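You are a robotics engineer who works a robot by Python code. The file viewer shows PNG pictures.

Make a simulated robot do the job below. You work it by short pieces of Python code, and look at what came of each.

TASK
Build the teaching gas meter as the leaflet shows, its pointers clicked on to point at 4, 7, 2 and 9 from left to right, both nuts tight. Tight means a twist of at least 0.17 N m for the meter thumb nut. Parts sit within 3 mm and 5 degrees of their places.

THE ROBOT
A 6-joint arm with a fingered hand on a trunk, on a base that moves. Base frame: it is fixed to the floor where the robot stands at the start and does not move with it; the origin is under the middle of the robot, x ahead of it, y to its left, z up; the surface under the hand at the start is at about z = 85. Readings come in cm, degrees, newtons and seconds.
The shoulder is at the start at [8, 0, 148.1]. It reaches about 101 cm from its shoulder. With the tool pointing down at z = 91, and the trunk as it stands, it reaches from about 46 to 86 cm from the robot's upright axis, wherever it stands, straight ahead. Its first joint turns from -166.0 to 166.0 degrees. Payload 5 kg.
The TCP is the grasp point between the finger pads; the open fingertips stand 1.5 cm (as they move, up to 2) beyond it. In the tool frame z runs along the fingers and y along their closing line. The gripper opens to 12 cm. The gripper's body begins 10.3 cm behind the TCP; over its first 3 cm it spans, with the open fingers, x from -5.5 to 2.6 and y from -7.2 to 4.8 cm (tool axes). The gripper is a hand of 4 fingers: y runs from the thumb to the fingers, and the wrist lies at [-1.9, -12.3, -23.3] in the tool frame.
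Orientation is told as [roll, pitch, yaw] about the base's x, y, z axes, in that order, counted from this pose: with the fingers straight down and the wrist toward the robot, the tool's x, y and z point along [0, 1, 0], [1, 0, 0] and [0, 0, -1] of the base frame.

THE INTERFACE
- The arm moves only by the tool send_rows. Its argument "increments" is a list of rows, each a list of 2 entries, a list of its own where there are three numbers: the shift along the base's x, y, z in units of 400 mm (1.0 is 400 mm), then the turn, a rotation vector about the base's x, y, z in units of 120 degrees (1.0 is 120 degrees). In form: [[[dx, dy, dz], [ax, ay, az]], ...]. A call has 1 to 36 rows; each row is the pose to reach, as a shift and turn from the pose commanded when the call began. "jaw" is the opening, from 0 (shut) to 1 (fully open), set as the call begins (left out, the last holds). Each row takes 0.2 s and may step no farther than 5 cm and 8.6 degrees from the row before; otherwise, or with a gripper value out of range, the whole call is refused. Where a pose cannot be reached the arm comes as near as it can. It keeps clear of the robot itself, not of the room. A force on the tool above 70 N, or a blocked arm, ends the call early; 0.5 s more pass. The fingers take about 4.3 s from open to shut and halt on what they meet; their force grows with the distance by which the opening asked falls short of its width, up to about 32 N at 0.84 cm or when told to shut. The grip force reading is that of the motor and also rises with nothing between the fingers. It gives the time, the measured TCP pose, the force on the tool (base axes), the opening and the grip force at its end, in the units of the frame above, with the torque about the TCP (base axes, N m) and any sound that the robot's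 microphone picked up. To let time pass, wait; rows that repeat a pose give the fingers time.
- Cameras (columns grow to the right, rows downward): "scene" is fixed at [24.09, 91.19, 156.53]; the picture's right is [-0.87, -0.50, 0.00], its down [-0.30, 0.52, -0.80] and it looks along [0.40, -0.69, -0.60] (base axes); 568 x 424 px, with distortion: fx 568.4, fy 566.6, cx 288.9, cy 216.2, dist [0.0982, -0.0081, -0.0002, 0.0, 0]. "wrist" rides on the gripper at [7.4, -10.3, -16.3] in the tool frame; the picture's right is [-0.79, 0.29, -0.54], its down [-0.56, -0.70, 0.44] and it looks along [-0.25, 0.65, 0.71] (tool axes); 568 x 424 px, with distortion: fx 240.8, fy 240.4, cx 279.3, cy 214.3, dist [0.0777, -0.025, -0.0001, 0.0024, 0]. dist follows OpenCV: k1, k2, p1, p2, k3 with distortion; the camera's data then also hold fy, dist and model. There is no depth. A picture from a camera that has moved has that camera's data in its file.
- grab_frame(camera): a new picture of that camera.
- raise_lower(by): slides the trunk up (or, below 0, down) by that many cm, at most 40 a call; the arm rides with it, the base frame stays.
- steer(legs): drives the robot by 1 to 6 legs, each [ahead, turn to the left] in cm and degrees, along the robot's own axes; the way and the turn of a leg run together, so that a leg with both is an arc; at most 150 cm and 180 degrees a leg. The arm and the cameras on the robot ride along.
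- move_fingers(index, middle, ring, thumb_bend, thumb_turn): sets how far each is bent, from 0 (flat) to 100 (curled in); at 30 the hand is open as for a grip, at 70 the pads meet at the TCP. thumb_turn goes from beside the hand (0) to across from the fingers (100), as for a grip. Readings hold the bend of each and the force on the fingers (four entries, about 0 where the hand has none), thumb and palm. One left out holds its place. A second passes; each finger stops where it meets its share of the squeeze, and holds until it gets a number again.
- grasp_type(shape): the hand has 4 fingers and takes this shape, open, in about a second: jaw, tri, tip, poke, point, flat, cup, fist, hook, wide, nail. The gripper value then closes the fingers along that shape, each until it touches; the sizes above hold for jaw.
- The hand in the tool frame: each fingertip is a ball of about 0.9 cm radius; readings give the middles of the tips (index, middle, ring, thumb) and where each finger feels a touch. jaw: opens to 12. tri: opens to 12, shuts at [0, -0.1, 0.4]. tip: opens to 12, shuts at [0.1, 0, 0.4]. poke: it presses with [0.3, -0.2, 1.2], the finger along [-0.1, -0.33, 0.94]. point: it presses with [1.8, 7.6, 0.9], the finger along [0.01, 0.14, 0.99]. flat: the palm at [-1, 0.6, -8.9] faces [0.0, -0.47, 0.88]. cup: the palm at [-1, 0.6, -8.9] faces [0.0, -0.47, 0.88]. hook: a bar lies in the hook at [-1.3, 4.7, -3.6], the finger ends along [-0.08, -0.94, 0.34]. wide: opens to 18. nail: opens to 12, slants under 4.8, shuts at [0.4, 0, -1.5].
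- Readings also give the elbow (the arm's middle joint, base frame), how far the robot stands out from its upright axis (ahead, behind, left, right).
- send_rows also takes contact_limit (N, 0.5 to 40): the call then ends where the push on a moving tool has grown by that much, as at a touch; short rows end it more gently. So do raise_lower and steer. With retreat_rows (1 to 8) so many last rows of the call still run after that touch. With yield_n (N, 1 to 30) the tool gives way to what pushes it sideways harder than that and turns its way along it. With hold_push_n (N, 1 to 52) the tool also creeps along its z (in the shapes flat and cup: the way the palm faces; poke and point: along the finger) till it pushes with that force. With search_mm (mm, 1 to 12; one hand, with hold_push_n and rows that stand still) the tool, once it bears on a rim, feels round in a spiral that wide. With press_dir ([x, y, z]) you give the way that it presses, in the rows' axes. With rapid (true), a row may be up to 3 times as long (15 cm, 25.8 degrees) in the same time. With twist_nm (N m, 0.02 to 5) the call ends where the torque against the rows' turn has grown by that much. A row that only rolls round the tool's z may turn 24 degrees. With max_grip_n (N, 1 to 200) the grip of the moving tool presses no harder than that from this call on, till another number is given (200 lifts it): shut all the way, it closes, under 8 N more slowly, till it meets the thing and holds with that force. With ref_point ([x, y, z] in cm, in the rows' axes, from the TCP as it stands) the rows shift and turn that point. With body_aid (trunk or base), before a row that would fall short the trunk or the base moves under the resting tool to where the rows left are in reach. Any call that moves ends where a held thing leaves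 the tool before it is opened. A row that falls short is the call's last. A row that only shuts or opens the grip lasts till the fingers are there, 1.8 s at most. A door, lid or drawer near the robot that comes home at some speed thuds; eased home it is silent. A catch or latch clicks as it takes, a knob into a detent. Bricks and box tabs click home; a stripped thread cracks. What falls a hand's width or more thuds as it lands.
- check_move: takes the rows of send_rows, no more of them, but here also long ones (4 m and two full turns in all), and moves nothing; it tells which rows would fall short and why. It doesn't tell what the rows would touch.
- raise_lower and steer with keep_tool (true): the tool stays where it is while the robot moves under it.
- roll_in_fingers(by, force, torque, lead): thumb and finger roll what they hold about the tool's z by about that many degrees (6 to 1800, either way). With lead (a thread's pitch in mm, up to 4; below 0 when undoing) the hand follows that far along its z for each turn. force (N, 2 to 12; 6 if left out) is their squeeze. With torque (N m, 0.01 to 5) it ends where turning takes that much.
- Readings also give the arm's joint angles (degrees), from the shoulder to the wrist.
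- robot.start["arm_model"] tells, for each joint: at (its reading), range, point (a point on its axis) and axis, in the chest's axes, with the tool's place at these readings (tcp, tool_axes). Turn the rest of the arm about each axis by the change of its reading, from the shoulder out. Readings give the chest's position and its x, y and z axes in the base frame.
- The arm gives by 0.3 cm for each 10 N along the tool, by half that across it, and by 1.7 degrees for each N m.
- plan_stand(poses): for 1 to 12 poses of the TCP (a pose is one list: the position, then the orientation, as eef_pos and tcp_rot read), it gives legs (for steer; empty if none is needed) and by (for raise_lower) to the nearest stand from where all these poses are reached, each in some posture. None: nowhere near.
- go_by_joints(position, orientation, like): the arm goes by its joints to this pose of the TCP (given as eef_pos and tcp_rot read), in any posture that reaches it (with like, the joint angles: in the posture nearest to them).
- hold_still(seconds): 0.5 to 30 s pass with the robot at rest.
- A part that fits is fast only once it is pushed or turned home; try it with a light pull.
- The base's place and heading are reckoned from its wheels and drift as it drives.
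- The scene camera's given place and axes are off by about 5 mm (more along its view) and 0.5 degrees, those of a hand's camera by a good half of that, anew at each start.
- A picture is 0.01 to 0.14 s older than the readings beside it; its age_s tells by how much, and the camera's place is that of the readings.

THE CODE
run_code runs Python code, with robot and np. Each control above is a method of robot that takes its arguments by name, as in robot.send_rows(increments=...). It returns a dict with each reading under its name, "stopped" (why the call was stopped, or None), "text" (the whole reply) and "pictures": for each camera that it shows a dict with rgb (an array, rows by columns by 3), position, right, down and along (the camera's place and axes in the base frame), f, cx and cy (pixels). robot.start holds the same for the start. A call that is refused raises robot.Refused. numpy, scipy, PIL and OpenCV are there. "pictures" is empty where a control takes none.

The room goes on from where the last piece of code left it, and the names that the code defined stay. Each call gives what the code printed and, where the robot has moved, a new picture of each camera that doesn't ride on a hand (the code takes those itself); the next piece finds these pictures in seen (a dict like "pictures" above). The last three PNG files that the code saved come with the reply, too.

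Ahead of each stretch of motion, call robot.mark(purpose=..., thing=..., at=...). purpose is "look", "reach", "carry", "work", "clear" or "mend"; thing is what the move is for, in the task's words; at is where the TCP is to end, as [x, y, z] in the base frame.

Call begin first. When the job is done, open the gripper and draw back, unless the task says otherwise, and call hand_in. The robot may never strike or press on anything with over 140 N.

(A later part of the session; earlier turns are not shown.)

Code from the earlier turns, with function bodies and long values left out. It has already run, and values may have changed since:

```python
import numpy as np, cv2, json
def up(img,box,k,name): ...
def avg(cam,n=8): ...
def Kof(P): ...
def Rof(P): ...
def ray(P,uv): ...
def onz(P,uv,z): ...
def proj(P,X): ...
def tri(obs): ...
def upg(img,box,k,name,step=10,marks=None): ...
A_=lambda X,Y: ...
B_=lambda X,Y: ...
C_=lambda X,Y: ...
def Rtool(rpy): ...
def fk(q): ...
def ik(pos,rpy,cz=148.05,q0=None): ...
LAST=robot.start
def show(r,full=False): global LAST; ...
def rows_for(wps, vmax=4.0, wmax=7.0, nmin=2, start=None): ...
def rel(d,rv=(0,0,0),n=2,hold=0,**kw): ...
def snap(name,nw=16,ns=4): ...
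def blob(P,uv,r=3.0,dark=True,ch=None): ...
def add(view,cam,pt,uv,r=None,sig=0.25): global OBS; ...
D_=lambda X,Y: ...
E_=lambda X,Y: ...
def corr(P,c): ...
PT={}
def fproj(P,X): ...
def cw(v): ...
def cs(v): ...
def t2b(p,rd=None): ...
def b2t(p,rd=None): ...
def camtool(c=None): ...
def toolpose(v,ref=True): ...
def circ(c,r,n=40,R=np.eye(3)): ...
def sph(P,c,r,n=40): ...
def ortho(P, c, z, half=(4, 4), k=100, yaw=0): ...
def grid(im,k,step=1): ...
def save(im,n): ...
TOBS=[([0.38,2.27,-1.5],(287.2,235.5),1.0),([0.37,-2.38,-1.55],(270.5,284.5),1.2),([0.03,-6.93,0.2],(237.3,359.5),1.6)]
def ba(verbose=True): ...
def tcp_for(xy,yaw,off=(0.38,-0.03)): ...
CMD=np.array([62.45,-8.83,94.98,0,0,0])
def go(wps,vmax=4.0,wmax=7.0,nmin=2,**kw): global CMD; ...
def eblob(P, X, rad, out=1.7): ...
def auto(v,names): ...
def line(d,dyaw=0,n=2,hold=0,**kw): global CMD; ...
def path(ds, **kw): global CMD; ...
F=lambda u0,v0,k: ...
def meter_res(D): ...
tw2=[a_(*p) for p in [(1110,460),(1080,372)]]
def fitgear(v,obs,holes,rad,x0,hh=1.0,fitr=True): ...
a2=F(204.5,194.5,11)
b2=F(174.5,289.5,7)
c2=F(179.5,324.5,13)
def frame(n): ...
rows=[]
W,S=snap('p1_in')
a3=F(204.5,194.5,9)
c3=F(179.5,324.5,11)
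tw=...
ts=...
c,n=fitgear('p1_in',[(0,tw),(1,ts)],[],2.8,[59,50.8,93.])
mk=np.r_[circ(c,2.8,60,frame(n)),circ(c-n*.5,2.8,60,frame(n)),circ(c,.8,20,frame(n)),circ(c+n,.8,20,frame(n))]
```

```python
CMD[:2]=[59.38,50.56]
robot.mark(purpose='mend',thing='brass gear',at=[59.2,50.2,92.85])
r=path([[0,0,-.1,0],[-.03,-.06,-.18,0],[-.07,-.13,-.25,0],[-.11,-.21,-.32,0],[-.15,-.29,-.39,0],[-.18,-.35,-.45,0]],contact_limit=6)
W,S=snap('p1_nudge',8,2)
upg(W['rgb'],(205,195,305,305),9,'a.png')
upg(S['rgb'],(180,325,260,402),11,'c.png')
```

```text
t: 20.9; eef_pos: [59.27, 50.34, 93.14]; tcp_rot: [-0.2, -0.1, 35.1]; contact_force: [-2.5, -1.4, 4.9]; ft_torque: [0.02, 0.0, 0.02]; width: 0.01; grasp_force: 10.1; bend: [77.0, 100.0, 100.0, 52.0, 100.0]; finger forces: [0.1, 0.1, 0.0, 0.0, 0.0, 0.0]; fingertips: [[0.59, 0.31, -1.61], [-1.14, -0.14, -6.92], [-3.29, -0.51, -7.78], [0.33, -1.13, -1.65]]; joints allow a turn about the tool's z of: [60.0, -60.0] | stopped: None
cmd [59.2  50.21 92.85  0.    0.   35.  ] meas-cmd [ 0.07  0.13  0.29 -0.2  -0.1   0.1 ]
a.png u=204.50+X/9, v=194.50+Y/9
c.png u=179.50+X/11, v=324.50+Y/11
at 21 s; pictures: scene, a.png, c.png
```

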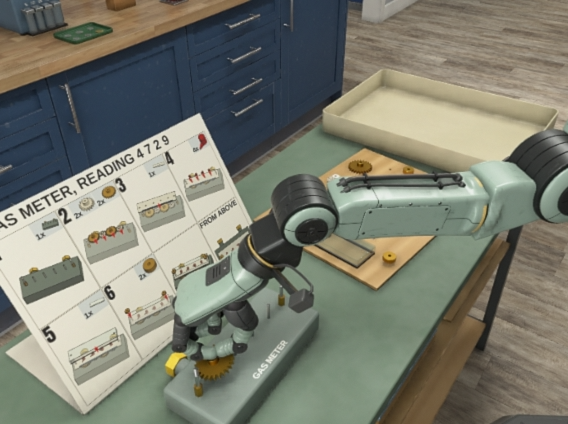

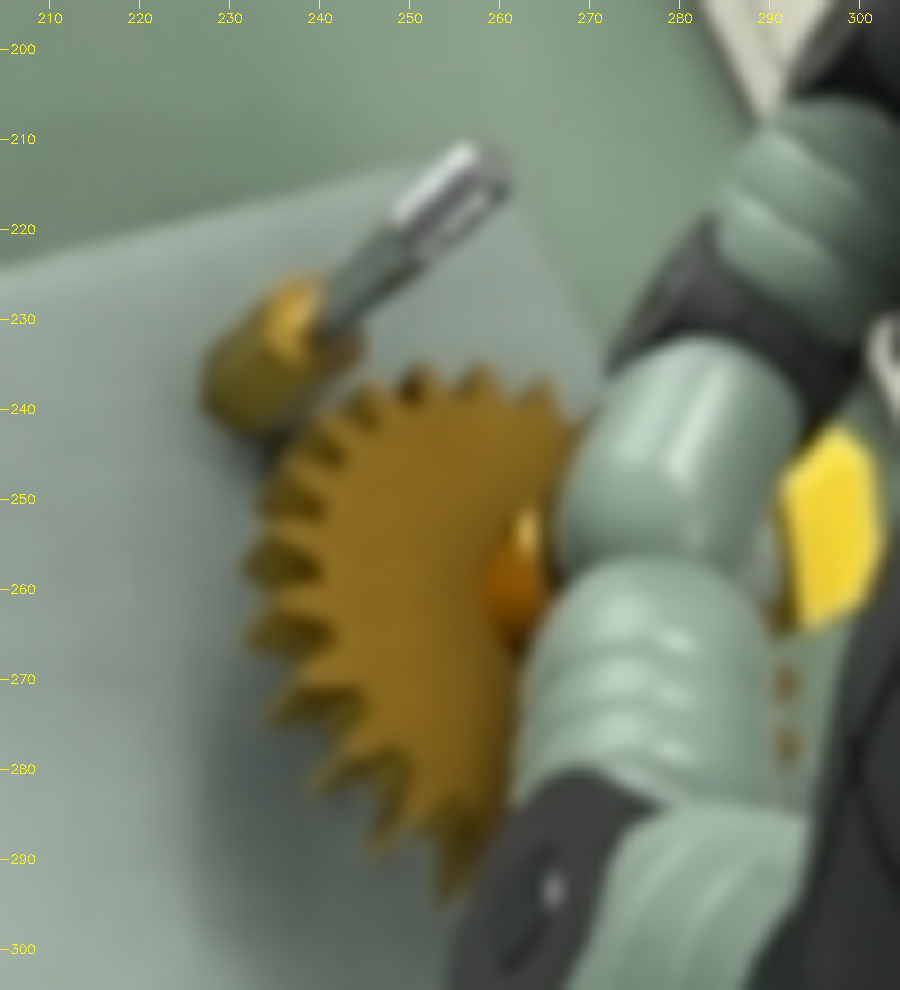

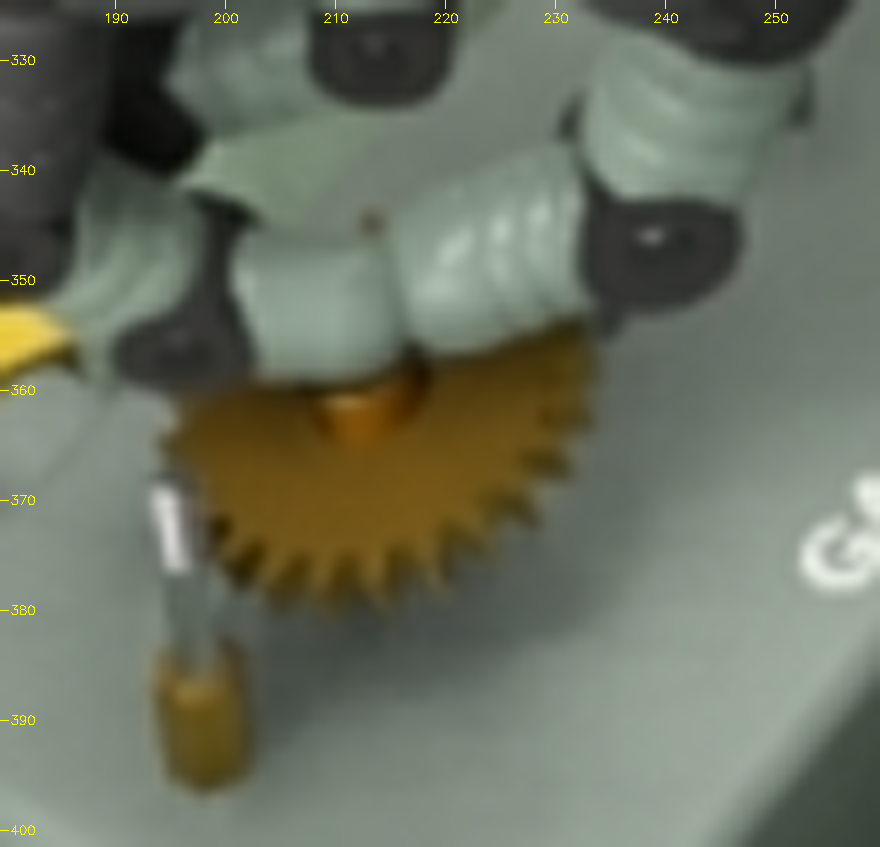

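```python
r=path([[-.05*i,-.06*i,min(.04*i,.1),0] for i in range(1,6)]+[[-.25,-.3,.1,0]]*2,contact_limit=7)
W,S=snap('p1_nudge2',8,2)
upg(W['rgb'],(205,195,305,305),9,'a.png')
upg(S['rgb'],(180,325,260,402),11,'c.png')
```

```text
t: 22.8; eef_pos: [59.13, 50.0, 92.69]; tcp_rot: [-0.3, 0.0, 35.1]; contact_force: [-0.4, 0.1, 0.3]; mean force: [0.26, -0.09, 0.15]; ft_torque: [0.02, 0.0, -0.04]; width: 0.01; grasp_force: 3.1; bend: [76.0, 100.0, 100.0, 52.0, 100.0]; finger forces: [0.0, 0.1, 0.1, 0.0, 0.1, 0.0]; fingertips: [[0.63, 0.48, -1.51], [-1.1, -0.29, -6.82], [-3.29, -0.59, -7.56], [0.16, -0.98, -1.71]]; joints allow a turn about the tool's z of: [60.0, -70.0] | stopped: None
cmd [58.95 49.91 92.95  0.    0.   35.  ] meas-cmd [ 0.18  0.09 -0.26 -0.3   0.    0.1 ]
a.png u=204.50+X/9, v=194.50+Y/9
c.png u=179.50+X/11, v=324.50+Y/11
at 23 s; pictures: scene, a.png, c.png
```

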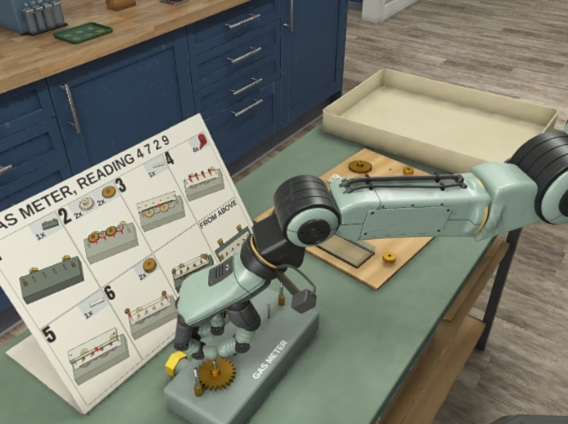

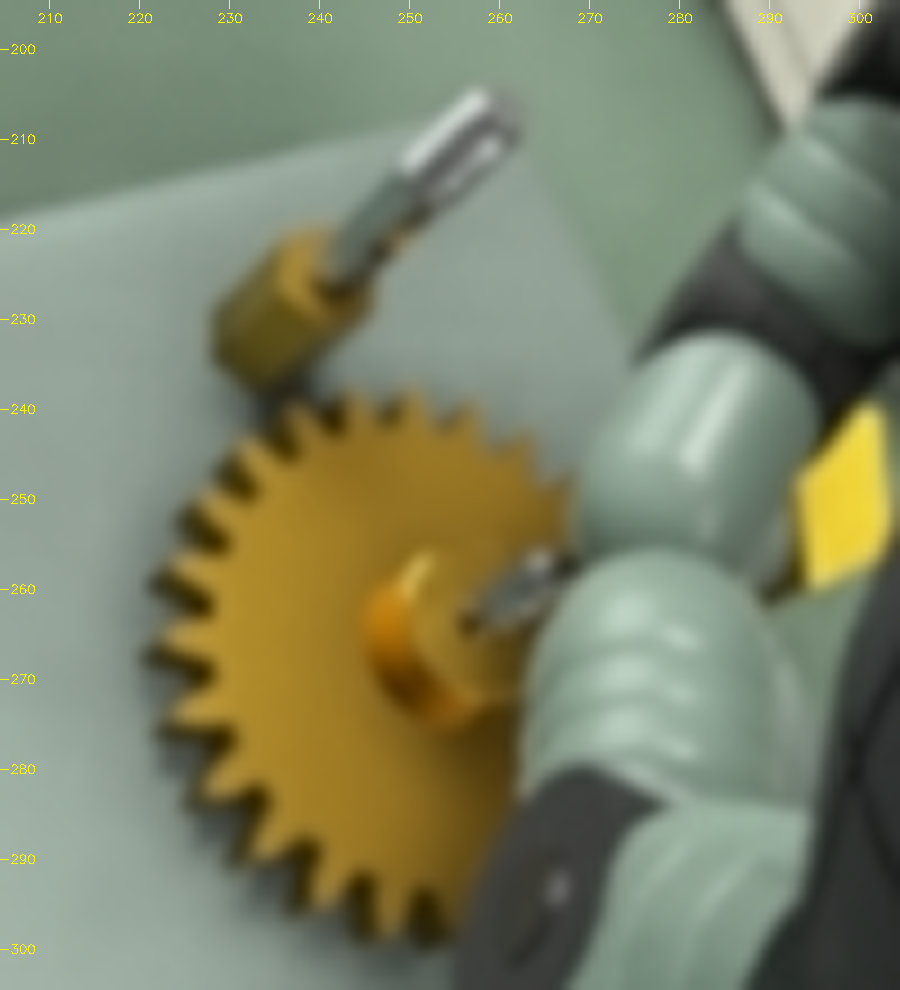

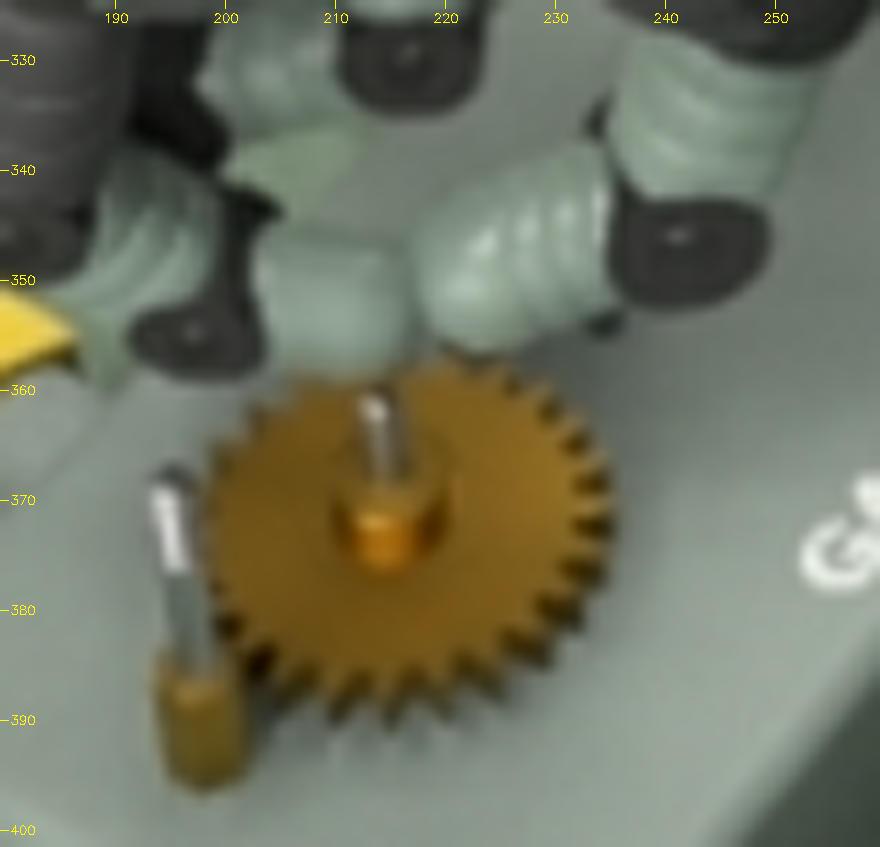

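```python
def ring(P,c,r,n=720,R=np.eye(3)):
    u=fproj(P,circ(c,r,n,R)).astype(np.float32)
    return cv2.remap(P['rgb'].astype(np.float32),u[:,0][None],u[:,1][None],cv2.INTER_CUBIC)[0]
def phase(P,c,r,N,ang=(0,360),wt=(0,0,1),R=np.eye(3)):
    v=ring(P,c,r,720,R)@np.array(wt,float);a=np.arange(720)/2
    from scipy.ndimage import uniform_filter1d
    v=v-uniform_filter1d(v,int(round(720/N)),mode='wrap');m=((a-ang[0])%360)<=(ang[1]-ang[0])
    z=(v*np.exp(1j*N*np.radians(a)))[m].mean();return round(np.degrees(np.angle(z))/N,2),round(abs(z),1)
for v in('g1_hi','g1_lo'):
    for nm in ('white1','white2'):
        print(v,nm,[phase(cw(v),PT[nm]-[0,0,1.0],1.8,18,a) for a in((0,360),(0,90),(90,180),(180,270),(270,360))])
save(np.hstack([grid(ortho(cw('g1_lo'),PT['white1'],PT['white1'][2]-1,(2.7,2.7)),100),grid(ortho(cw('g1_hi'),PT['white2'],PT['white1'][2]-1,(2.7,2.7)),100)]),'a.png')
save(grid(ortho(cw('g1_hi'),[64,-2],86.15,(14,12),40),40,2),'b.png')
save(grid(ortho(cs('start'),[58,-4],86.15,(22,26),24),24,2),'c.png')
```

```text
g1_hi white1 [(np.float64(-4.56), np.float64(1.1)), (np.float64(0.21), np.float64(10.7)), (np.float64(-9.42), np.float64(12.5)), (np.float64(1.53), np.float64(12.5)), (np.float64(-7.57), np.float64(12.3))]
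g1_hi white2 [(np.float64(-7.27), np.float64(2.4)), (np.float64(-0.02), np.float64(6.9)), (np.float64(-8.49), np.float64(13.9)), (np.float64(1.98), np.float64(9.9)), (np.float64(-7.98), np.float64(11.0))]
g1_lo white1 [(np.float64(-5.24), np.float64(2.8)), (np.float64(0.28), np.float64(12.9)), (np.float64(-9.0), np.float64(14.9)), (np.float64(1.03), np.float64(10.0)), (np.float64(-7.24), np.float64(14.0))]
g1_lo white2 [(np.float64(-8.01), np.float64(1.9)), (np.float64(-0.55), np.float64(7.8)), (np.float64(-9.44), np.float64(12.2)), (np.float64(7.26), np.float64(1.2)), (np.float64(-6.65), np.float64(2.2))]
at 23 s; pictures: a.png, b.png, c.png
```

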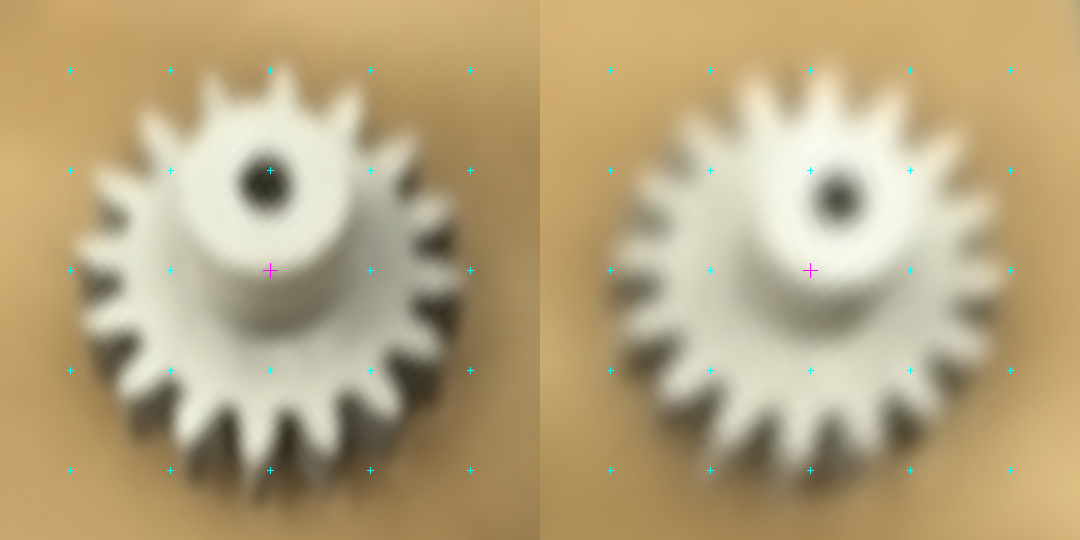

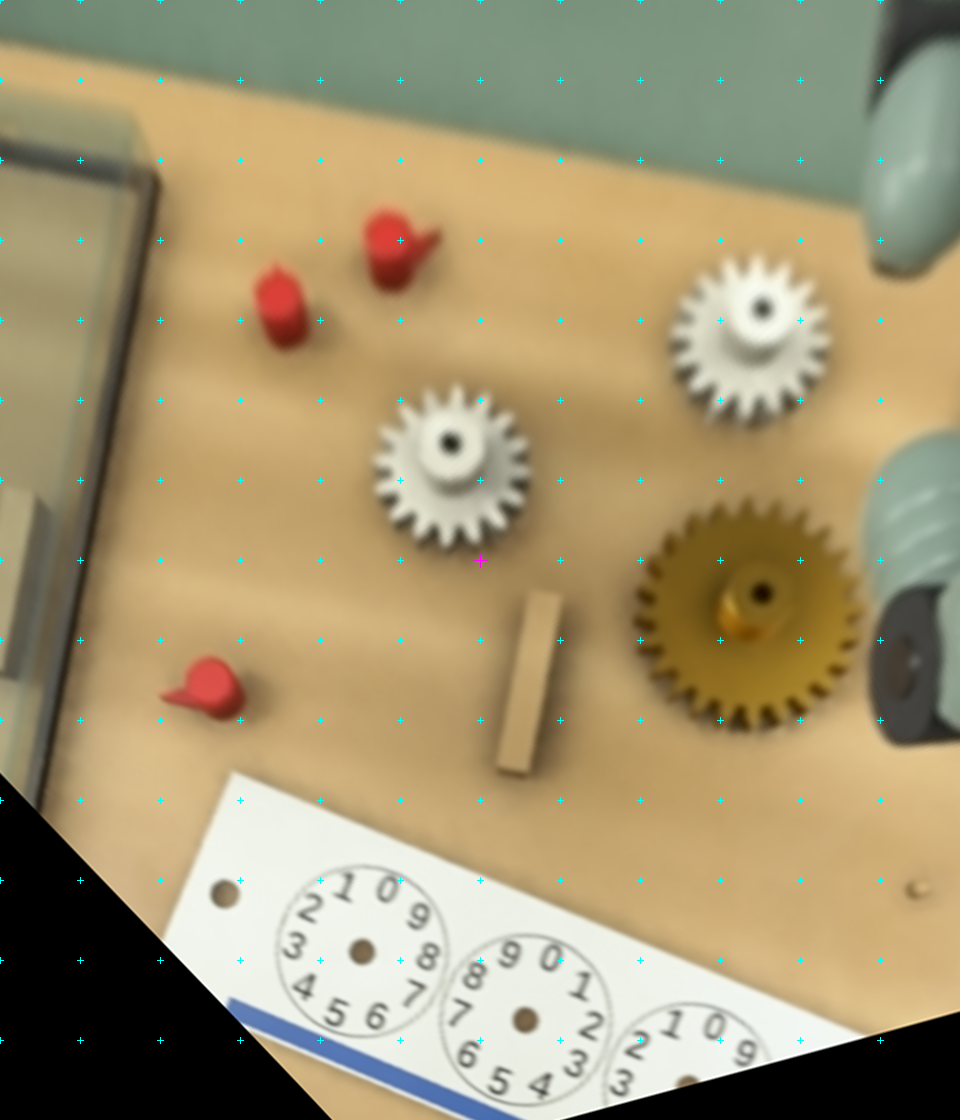

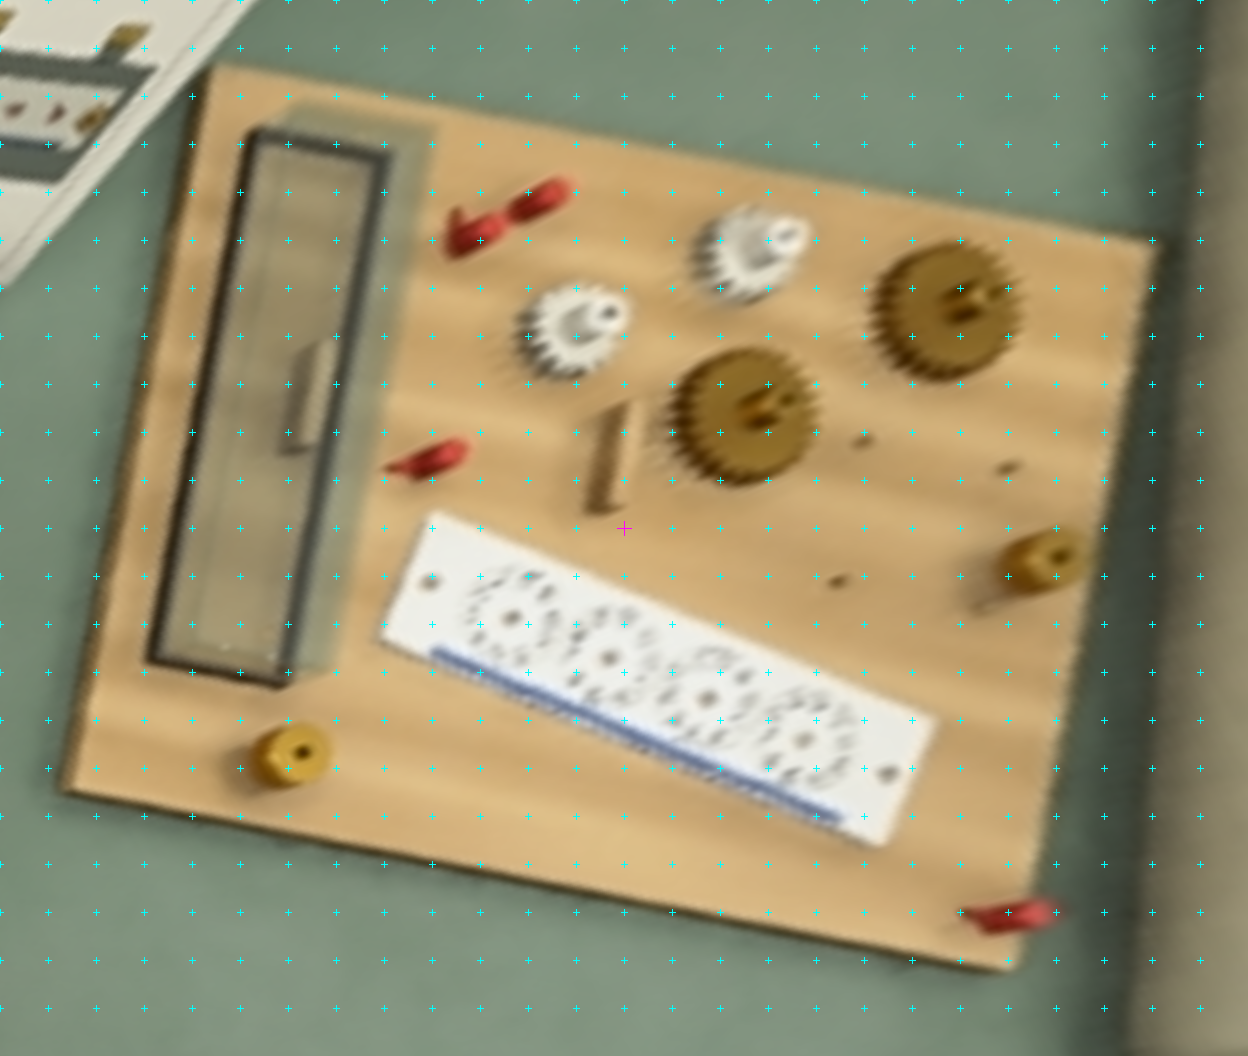

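```python
CMD[:3]=[59.05,49.96,92.85]
t=tcp_for(PT['white1'],-15,(0.33,-0.1))
robot.mark(purpose='reach',thing='white gear',at=[t[0],t[1],85.6])
go([[CMD[0],CMD[1]-1.5,97.5,34],[62,20,99,8],[t[0],t[1]+.5,92,-14],[t[0],t[1],88.2,-15]],jaw=6.2/12)
W,S=snap('g2_hi')
upg(W['rgb'],(0,0,568,424),2,'a.png',50)
upg(W['rgb'],(200,180,340,370),6,'b.png')
upg(S['rgb'],(290,150,385,225),11,'c.png')
```

```text
t: 29.2; eef_pos: [65.89, -1.59, 88.16]; tcp_rot: [0.0, 0.3, -15.0]; contact_force: [-0.2, 0.5, -0.4]; ft_torque: [0.01, 0.01, 0.0]; width: 6.16; grasp_force: 0.1; bend: [52.0, 93.0, 95.0, 43.0, 100.0]; finger forces: [0.1, 0.0, 0.0, 0.1, 0.0, 0.0]; fingertips: [[0.03, 3.99, -0.37], [-1.11, -0.38, -5.52], [-3.39, -0.78, -6.6], [0.02, -3.98, -0.47]]; joints allow a turn about the tool's z of: [110.0, -120.0] | stopped: None
cmd [ 66.01  -1.66  88.2    0.     0.   -15.  ] meas-cmd [-0.12  0.07 -0.04  0.    0.3   0.  ]
a.png u=-0.50+X/2, v=-0.50+Y/2
b.png u=199.50+X/6, v=179.50+Y/6
c.png u=289.50+X/11, v=149.50+Y/11
at 29 s; pictures: scene, a.png, b.png, c.png
```

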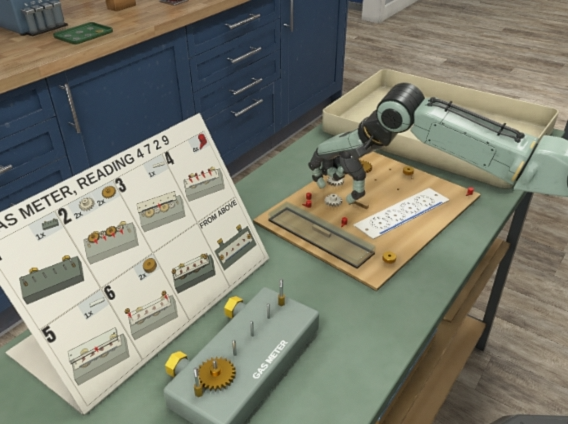

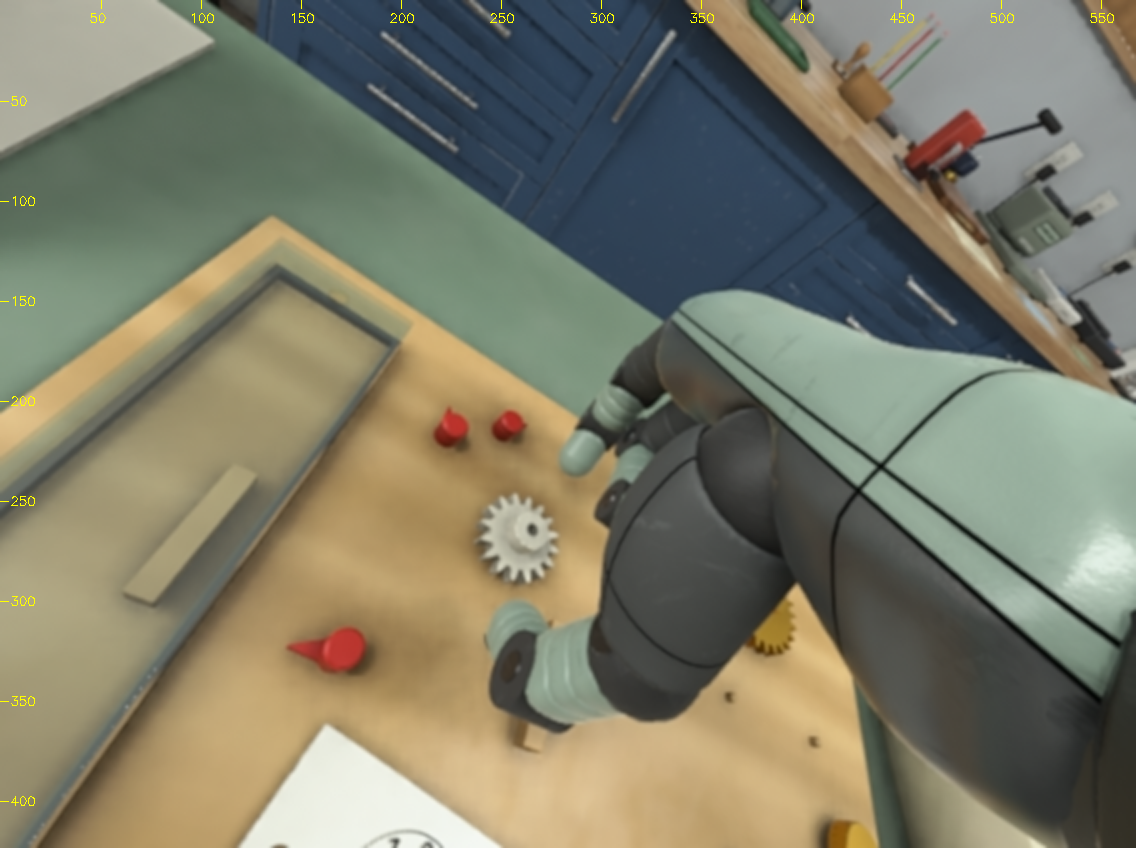

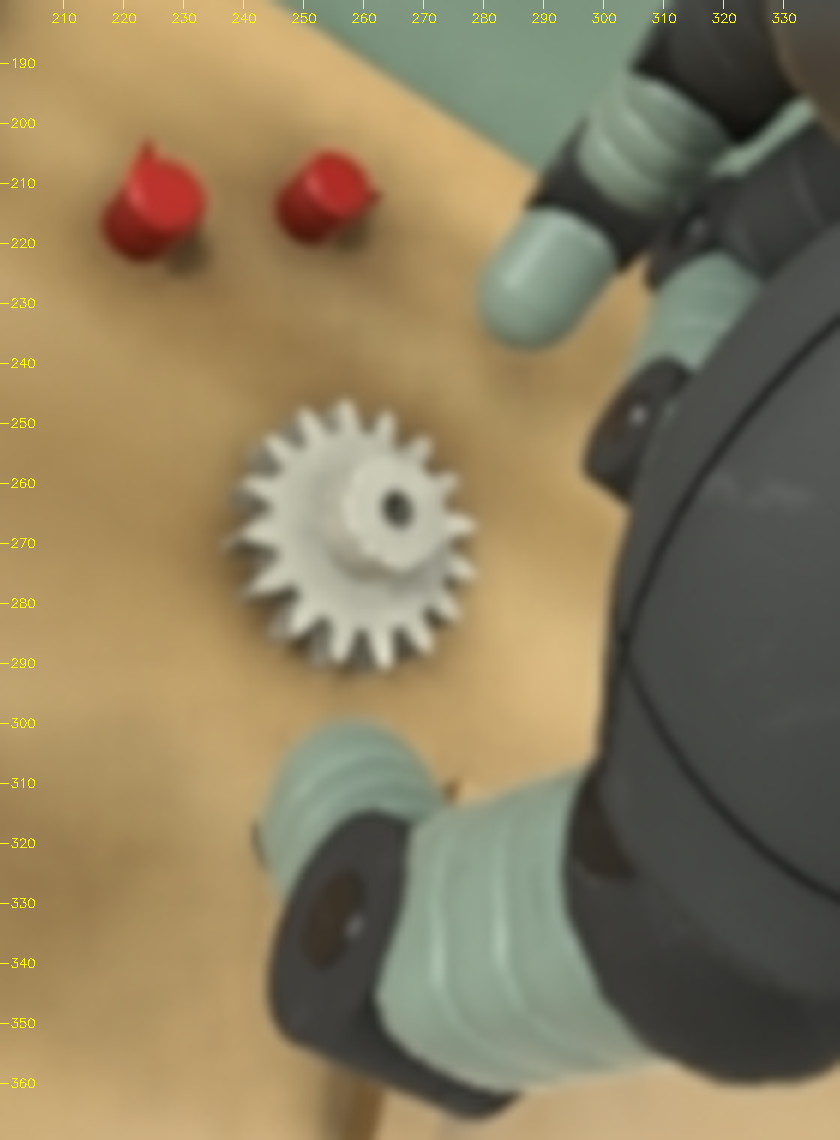

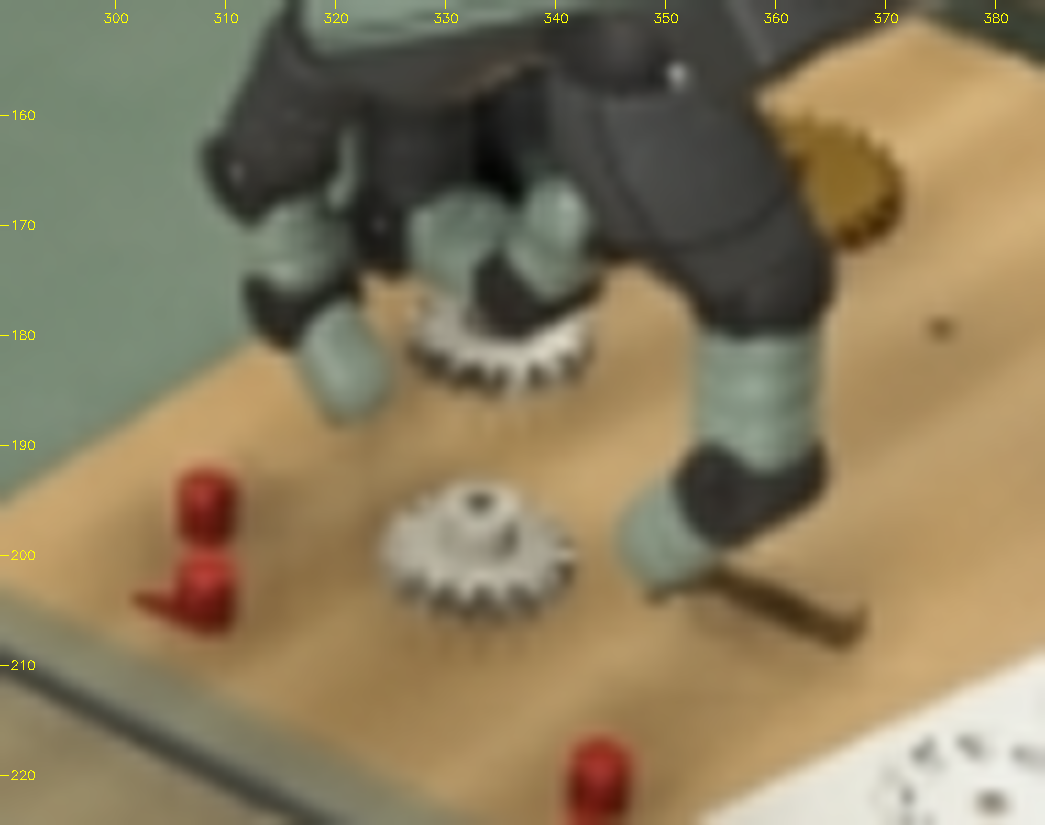

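```python
auto('g2_hi',['white1']);add('g2_hi',0,'plc1',E_(326,723),None,.7);add('g2_hi',0,'cornerFL',E_(272,214),None,.7);add('g2_hi',0,'ptrA',E_(346,650),None,.5)
add('g2_hi',0,'ptrB',F(199.5,179.5,6)(166,196),None,.4);add('g2_hi',0,'ptrC',F(199.5,179.5,6)(337,184),None,.4)
TOBS+=[([0.03,3.99,-0.37],F(199.5,179.5,6)(535,294),1.0),([0.02,-3.98,-0.47],F(199.5,179.5,6)(350,812),1.3)]
ba(['white1','ptrA','ptrB','ptrC'])
def intool(v,X):
    p,R=toolpose(v);return (np.array(X)-p)@R
q=intool('g2_hi',PT['white1']);print(q)
def toolshift(q,want,yaw):
    return (Rtool([0,0,yaw])@np.r_[q[0]-want[0],q[1]-want[1],0])
d=toolshift(q,(0.25,-0.05),-15);print(d)
go([[CMD[0]+d[0],CMD[1]+d[1],86.4,-15]],jaw=4.6/12,nmin=5)
W,S=snap('g2_lo',8,2)
upg(W['rgb'],(210,190,330,350),6,'b.png')
upg(S['rgb'],(290,150,385,225),11,'c.png')
```

```text
white1 [ 0.08 -0.01]; 
w [ 0.44 -0.05  0.19 -0.33 -0.08  0.15] sd [0.06 0.06 0.09 0.13 0.14 0.09] s [ 0.52 -0.33 -0.34 -0.24  0.17  0.44] cost 33.8 n 97
p1_hi [-0.01  0.05  0.01  0.02 -0.01 -0.03]
p1_lo [ 0.05  0.01 -0.03  0.03 -0.03 -0.03]
p1_in [ 0.06 -0.01  0.01 -0.01 -0.04 -0.  ]
g2_hi [-0.02  0.04 -0.01  0.04  0.02  0.02]
ptrA [60.58  4.47 87.31] [0.06 0.07 0.11] [0.3, 0.4, 1.3, 0.6, 0.3]
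ptrB [69.79  2.89 87.31] [0.09 0.08 0.11] [0.4, 0.3, 0.3, 0.1]
ptrC [71.21  0.27 87.31] [0.09 0.09 0.11] [0.4, 0.3, 0.5, 0.1]
white1 [66.05 -1.3  87.7 ] [0.06 0.07 0.1 ] [0.2, 0.0, 0.1, 0.1, 0.1]
[0.40803125 0.09011434 0.59497028]
[0.17624155 0.11638221 0.        ]
t: 30.5; eef_pos: [66.15, -1.58, 86.39]; tcp_rot: [0.0, 0.3, -15.0]; contact_force: [-0.2, -0.6, -0.1]; ft_torque: [0.01, -0.01, 0.01]; width: 4.72; grasp_force: 0.0; bend: [64.0, 93.0, 95.0, 43.0, 100.0]; finger forces: [0.0, 0.1, 0.0, 0.1, 0.0, 0.0]; fingertips: [[0.17, 3.17, -1.4], [-1.11, -0.47, -5.64], [-3.3, -0.94, -6.62], [0.09, -3.36, -1.51]]; joints allow a turn about the tool's z of: [110.0, -120.0] | stopped: None
cmd [ 66.19  -1.54  86.4    0.     0.   -15.  ] meas-cmd [-0.04 -0.04 -0.01  0.    0.3   0.  ]
b.png u=209.50+X/6, v=189.50+Y/6
c.png u=289.50+X/11, v=149.50+Y/11
at 31 s; pictures: scene, b.png, c.png
```

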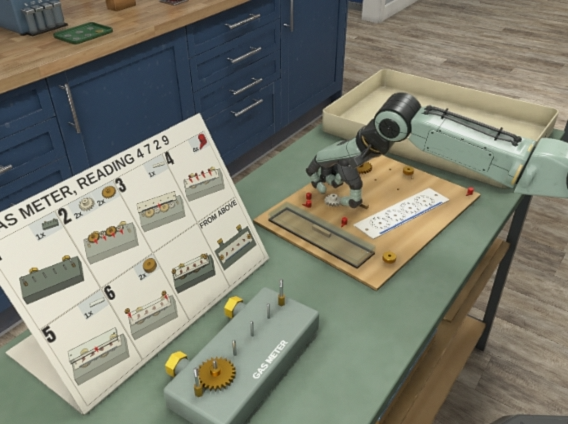

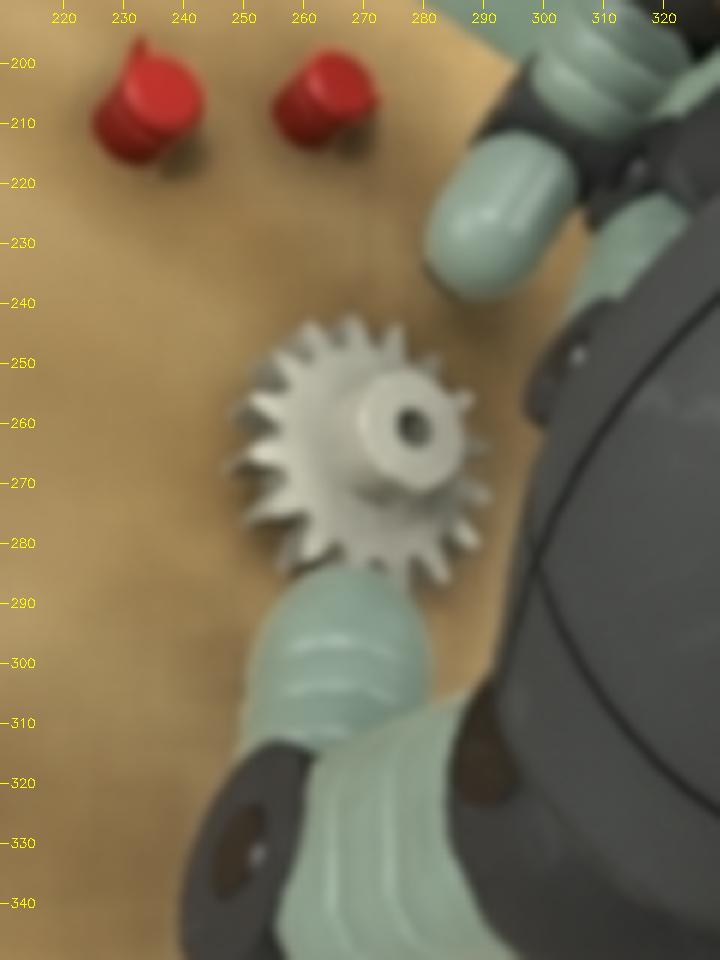

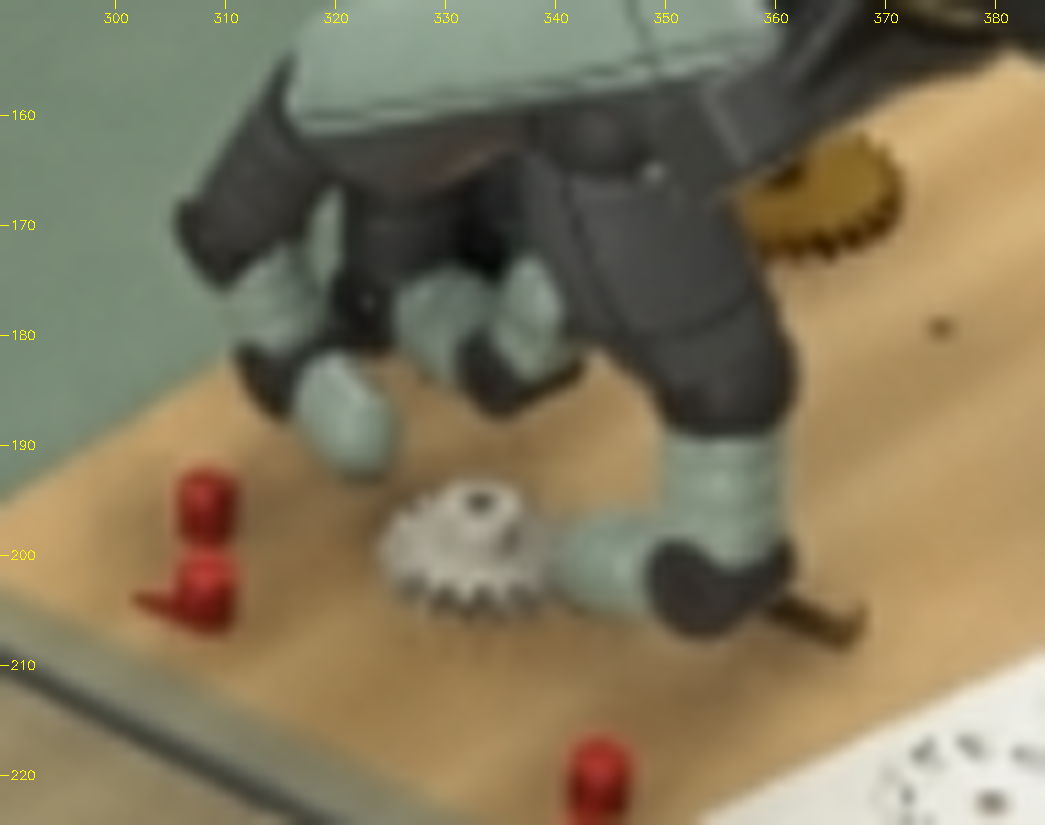

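```python
def path(ds,**kw):
    global CMD
    ds=np.array(ds,float);z0=LAST['eef_pos'][2]
    r=show(robot.send_rows(increments=[[list(d[:3]/40),[0,0,d[3]/120]] for d in ds],**kw))
    e=ds[-1].copy()
    if r['stopped']:
        D=np.vstack([np.zeros(4),ds]);dz=r['eef_pos'][2]-CMD[2]
        if np.all(np.diff(D[:,2])<=0): e=np.array([np.interp(-dz,-D[:,2],D[:,k]) for k in range(4)])
        e[2]=dz
    if 'hold_push_n' in kw: e[2]=r['eef_pos'][2]-CMD[2]
    CMD[:3]+=e[:3];CMD[5]+=e[3]
    print('cmd',CMD.round(2),'meas-cmd',(np.r_[r['eef_pos'],r['tcp_rot']]-CMD).round(2))
    return r
c=eblob(cw('g2_lo'),PT['white1'],.23);q=intool('g2_lo',c);d=toolshift(q,(0.22,-0.1),-15);print(q,d)
r=path([[d[0],d[1],-.4-.13*i,0] for i in range(9)],contact_limit=2.5)
r=path([[0,0,0,0]]*3,jaw=0,max_grip_n=7,hold_push_n=2)
W,S=snap('g2_grip',8,2)
upg(W['rgb'],(225,210,315,320),8,'b.png')
upg(S['rgb'],(300,170,365,220),12,'c.png')
```

```text
[ 0.19114675 -0.04582933 -1.14984143] [ 0.04485708 -0.0418905   0.        ]
t: 32.6; eef_pos: [66.22, -1.64, 85.26]; tcp_rot: [0.1, 0.2, -15.0]; contact_force: [-0.7, 0.6, 0.9]; ft_torque: [0.03, -0.03, 0.02]; width: 4.75; grasp_force: 0.0; bend: [65.0, 93.0, 95.0, 44.0, 100.0]; finger forces: [1.0, 0.0, 0.0, 0.0, 0.0, 0.0]; fingertips: [[0.26, 3.22, -1.49], [-1.12, -0.35, -5.5], [-3.29, -0.76, -6.53], [0.31, -3.24, -1.63]]; touch: [[0.66, 2.74, -0.51], -, -, -]; joints allow a turn about the tool's z of: [100.0, -110.0]; stopped in row 8: the force on the tool changed by as much as was asked; the commanded pose now lies on the row's line, as far along as the tool got | stopped: stopped in row 8: the force on the tool changed by as much as was asked; the commanded pose now lies on the row's line, as far along as the tool got
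cmd [ 66.23  -1.59  85.26   0.     0.   -15.  ] meas-cmd [-0.01 -0.05  0.    0.1   0.2   0.  ]
t: 34.9; eef_pos: [66.2, -1.65, 85.29]; tcp_rot: [0.1, 0.3, -15.0]; contact_force: [-1.4, 0.6, 2.4]; mean force: [-0.51, 0.05, 2.7]; ft_torque: [0.03, 0.08, -0.03]; width: 3.16; grasp_force: 6.7; bend: [71.0, 100.0, 100.0, 48.0, 100.0]; finger forces: [7.2, 0.0, 0.1, 0.1, 7.5, 0.0]; fingertips: [[0.36, 2.36, -1.5], [-1.06, -0.3, -6.93], [-3.28, -0.6, -7.73], [0.32, -2.68, -1.59]]; touch: [[0.17, 1.78, -0.89], -, -, [0.07, -2.05, -0.81]]; joints allow a turn about the tool's z of: [100.0, -110.0] | stopped: None
cmd [ 66.23  -1.59  85.29   0.     0.   -15.  ] meas-cmd [-0.03 -0.06  0.    0.1   0.3   0.  ]
b.png u=224.50+X/8, v=209.50+Y/8
c.png u=299.50+X/12, v=169.50+Y/12
at 35 s; pictures: scene, b.png, c.png
```

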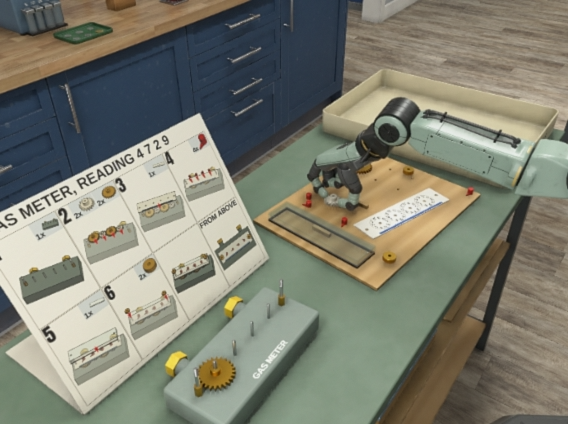

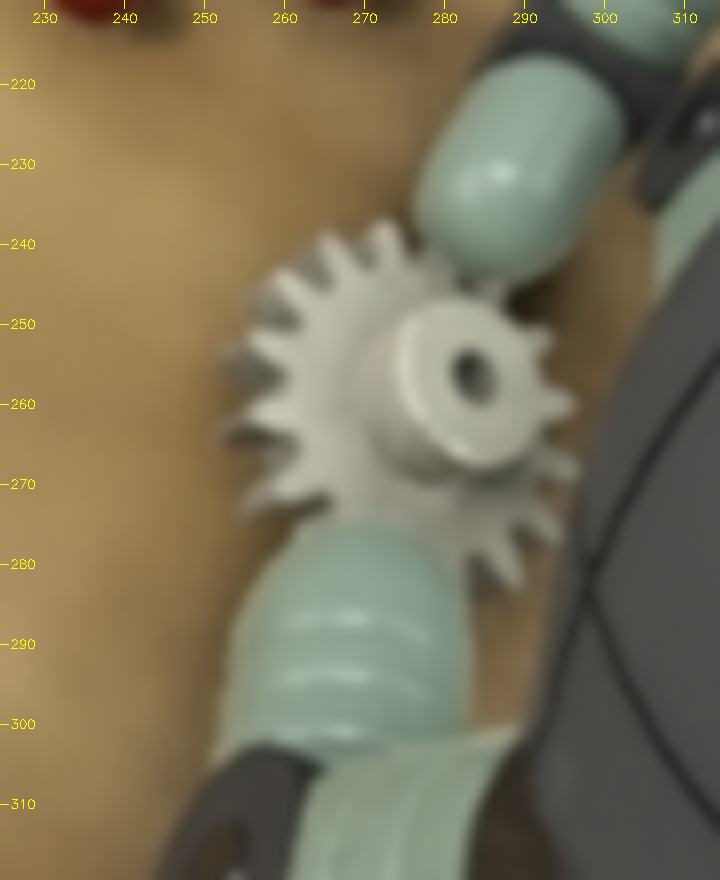

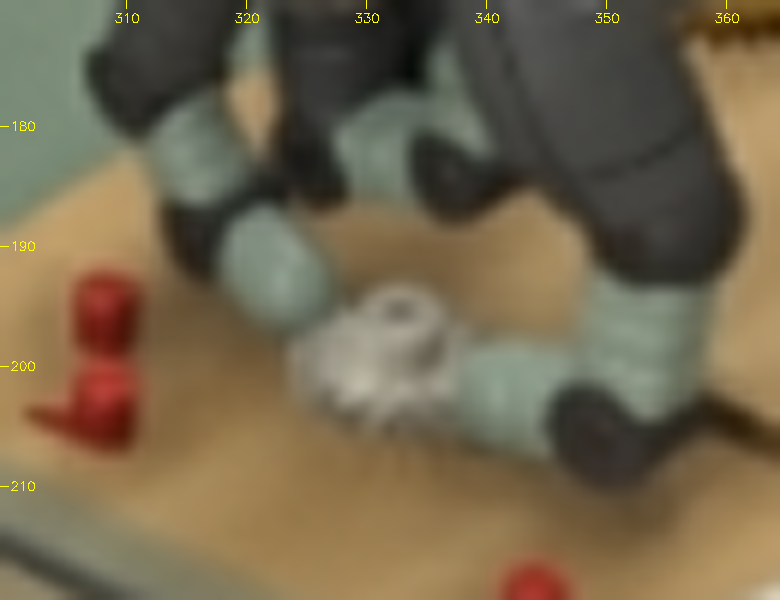

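```python
for k,uv in dict(studL=a3(493,117),colL=a3(325,272),baseL=a3(257,345)).items(): add('p1_nudge2',0,k,uv,None,.45)
add('p1_nudge2',0,'pt1',a3(543,572),None,.5)
auto('g2_lo',['white1'])
ba(['pt1','pt2','pb2'])
cb=PT['pb1']+[0,0,.6]
print([phase(cw('p1_nudge2'),cb,2.6,24,a,(1,0,-.5)) for a in((90,150),(150,210),(90,210))])
print([phase(cs('g2_hi'),cb,2.6,24,a,(1,0,-.5)) for a in((0,360),(0,90),(90,180),(180,270),(270,360))])
save(np.hstack([grid(ortho(cw('p1_nudge2'),cb,cb[2],(3.5,3.5),80),80),grid(ortho(cs('g2_hi'),cb,cb[2],(3.5,3.5),80),80)]),'a.png')
c=eblob(cw('g2_grip'),PT['white1'],.23);print(c,intool('g2_grip',c))
print([phase(cw('g2_grip'),c-[0,0,1],1.78,16,a) for a in((30,120),(220,310))],phase(cw('g2_hi'),PT['white1']-[0,0,1],1.78,16))
```

```text
white1 [ 0.13 -0.03]; 
w [ 0.43 -0.03  0.22 -0.36 -0.11  0.15] sd [0.06 0.06 0.09 0.13 0.14 0.09] s [ 0.56 -0.3  -0.29 -0.25  0.2   0.43] cost 37.4 n 102
p1_in [ 0.07  0.01  0.01  0.   -0.05 -0.  ]
p1_nudge2 [-0.03 -0.09  0.01 -0.07  0.02 -0.01]
g2_hi [-0.01  0.02 -0.    0.03  0.01  0.02]
g2_lo [-0.02  0.07 -0.01  0.05  0.01 -0.  ]
pb2 [58.67 46.4  89.68] [0.07 0.05 0.09] [0.4, 0.1, 0.5]
pt1 [58.88 50.79 92.55] [0.07 0.05 0.09] [0.3, 0.2]
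pt2 [58.67 46.4  92.55] [0.07 0.05 0.09] [0.1, 0.0]
[(np.float64(4.4), np.float64(16.4)), (np.float64(5.63), np.float64(23.6)), (np.float64(5.12), np.float64(19.4))]
[(np.float64(4.76), np.float64(5.7)), (np.float64(3.56), np.float64(3.8)), (np.float64(4.42), np.float64(11.9)), (np.float64(5.74), np.float64(8.5)), (np.float64(-3.94), np.float64(0.3))]
[66.18179403 -1.25622685 87.69067298] [ 0.34187273 -0.13554129 -2.14846974]
[(np.float64(-4.48), np.float64(19.1)), (np.float64(-2.71), np.float64(16.0))] (np.float64(-4.4), np.float64(22.4))
at 35 s; pictures: a.png
```

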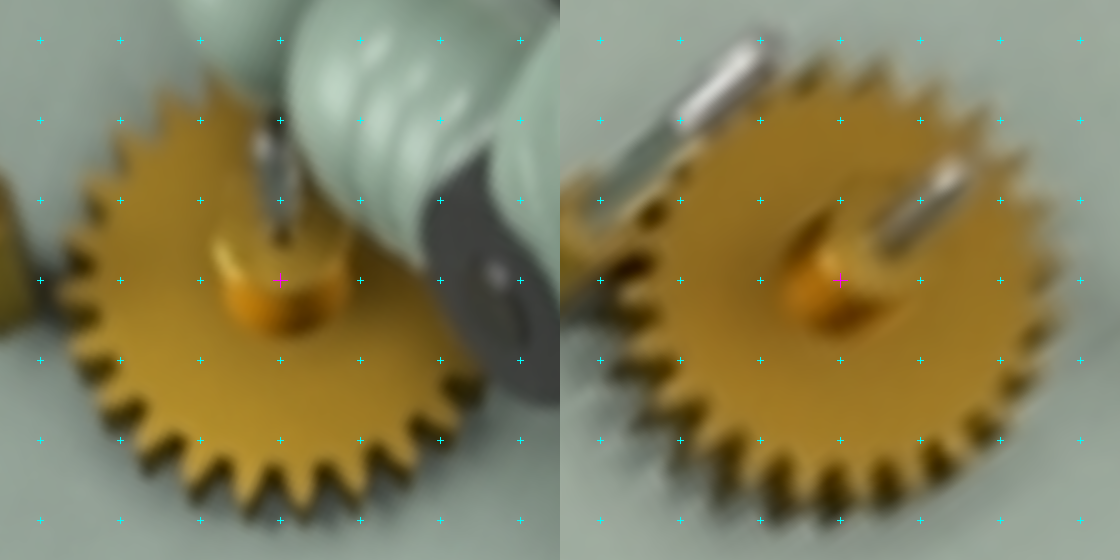

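```python
yaw=7.9;t=tcp_for(PT['pt2'],yaw,(0.34,-0.14))
robot.mark(purpose='carry',thing='white gear',at=[t[0],t[1],89.2])
go([[CMD[0],CMD[1],88.5,-15],[64.5,6,97,-11],[59.5,36,99,4],[t[0],t[1],95.5,yaw],[t[0],t[1],93.1,yaw]])
W,S=snap('p2_lo')
upg(W['rgb'],(130,130,380,424),4,'a.png',marks=fproj(cw('p2_lo'),[PT[k] for k in('studL','colL','pt1','pb2','pb3','pt2','pt3','pb4','pt4')]))
upg(W['rgb'],(225,210,315,320),10,'b.png')
upg(S['rgb'],(195,300,280,380),12,'c.png')
```

```text
t: 41.4; eef_pos: [59.04, 45.97, 93.19]; tcp_rot: [-0.2, 0.1, 7.6]; contact_force: [0.9, 0.6, -0.1]; ft_torque: [0.0, 0.0, 0.02]; width: 3.08; grasp_force: 7.1; bend: [71.0, 100.0, 100.0, 48.0, 100.0]; finger forces: [7.2, 0.0, 0.0, 0.1, 7.2, 0.1]; fingertips: [[0.36, 2.36, -1.5], [-1.08, -0.23, -6.91], [-3.27, -0.47, -7.73], [0.32, -2.68, -1.59]]; touch: [[0.09, 1.74, -0.72], -, -, [0.15, -2.09, -0.84]]; joints allow a turn about the tool's z of: [50.0, -100.0] | stopped: None
cmd [58.85 46.08 93.1   0.    0.    7.9 ] meas-cmd [ 0.19 -0.11  0.09 -0.2   0.1  -0.3 ]
a.png u=129.50+X/4, v=129.50+Y/4
b.png u=224.50+X/10, v=209.50+Y/10
c.png u=194.50+X/12, v=299.50+Y/12
at 41 s; pictures: scene, a.png, b.png, c.png
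```

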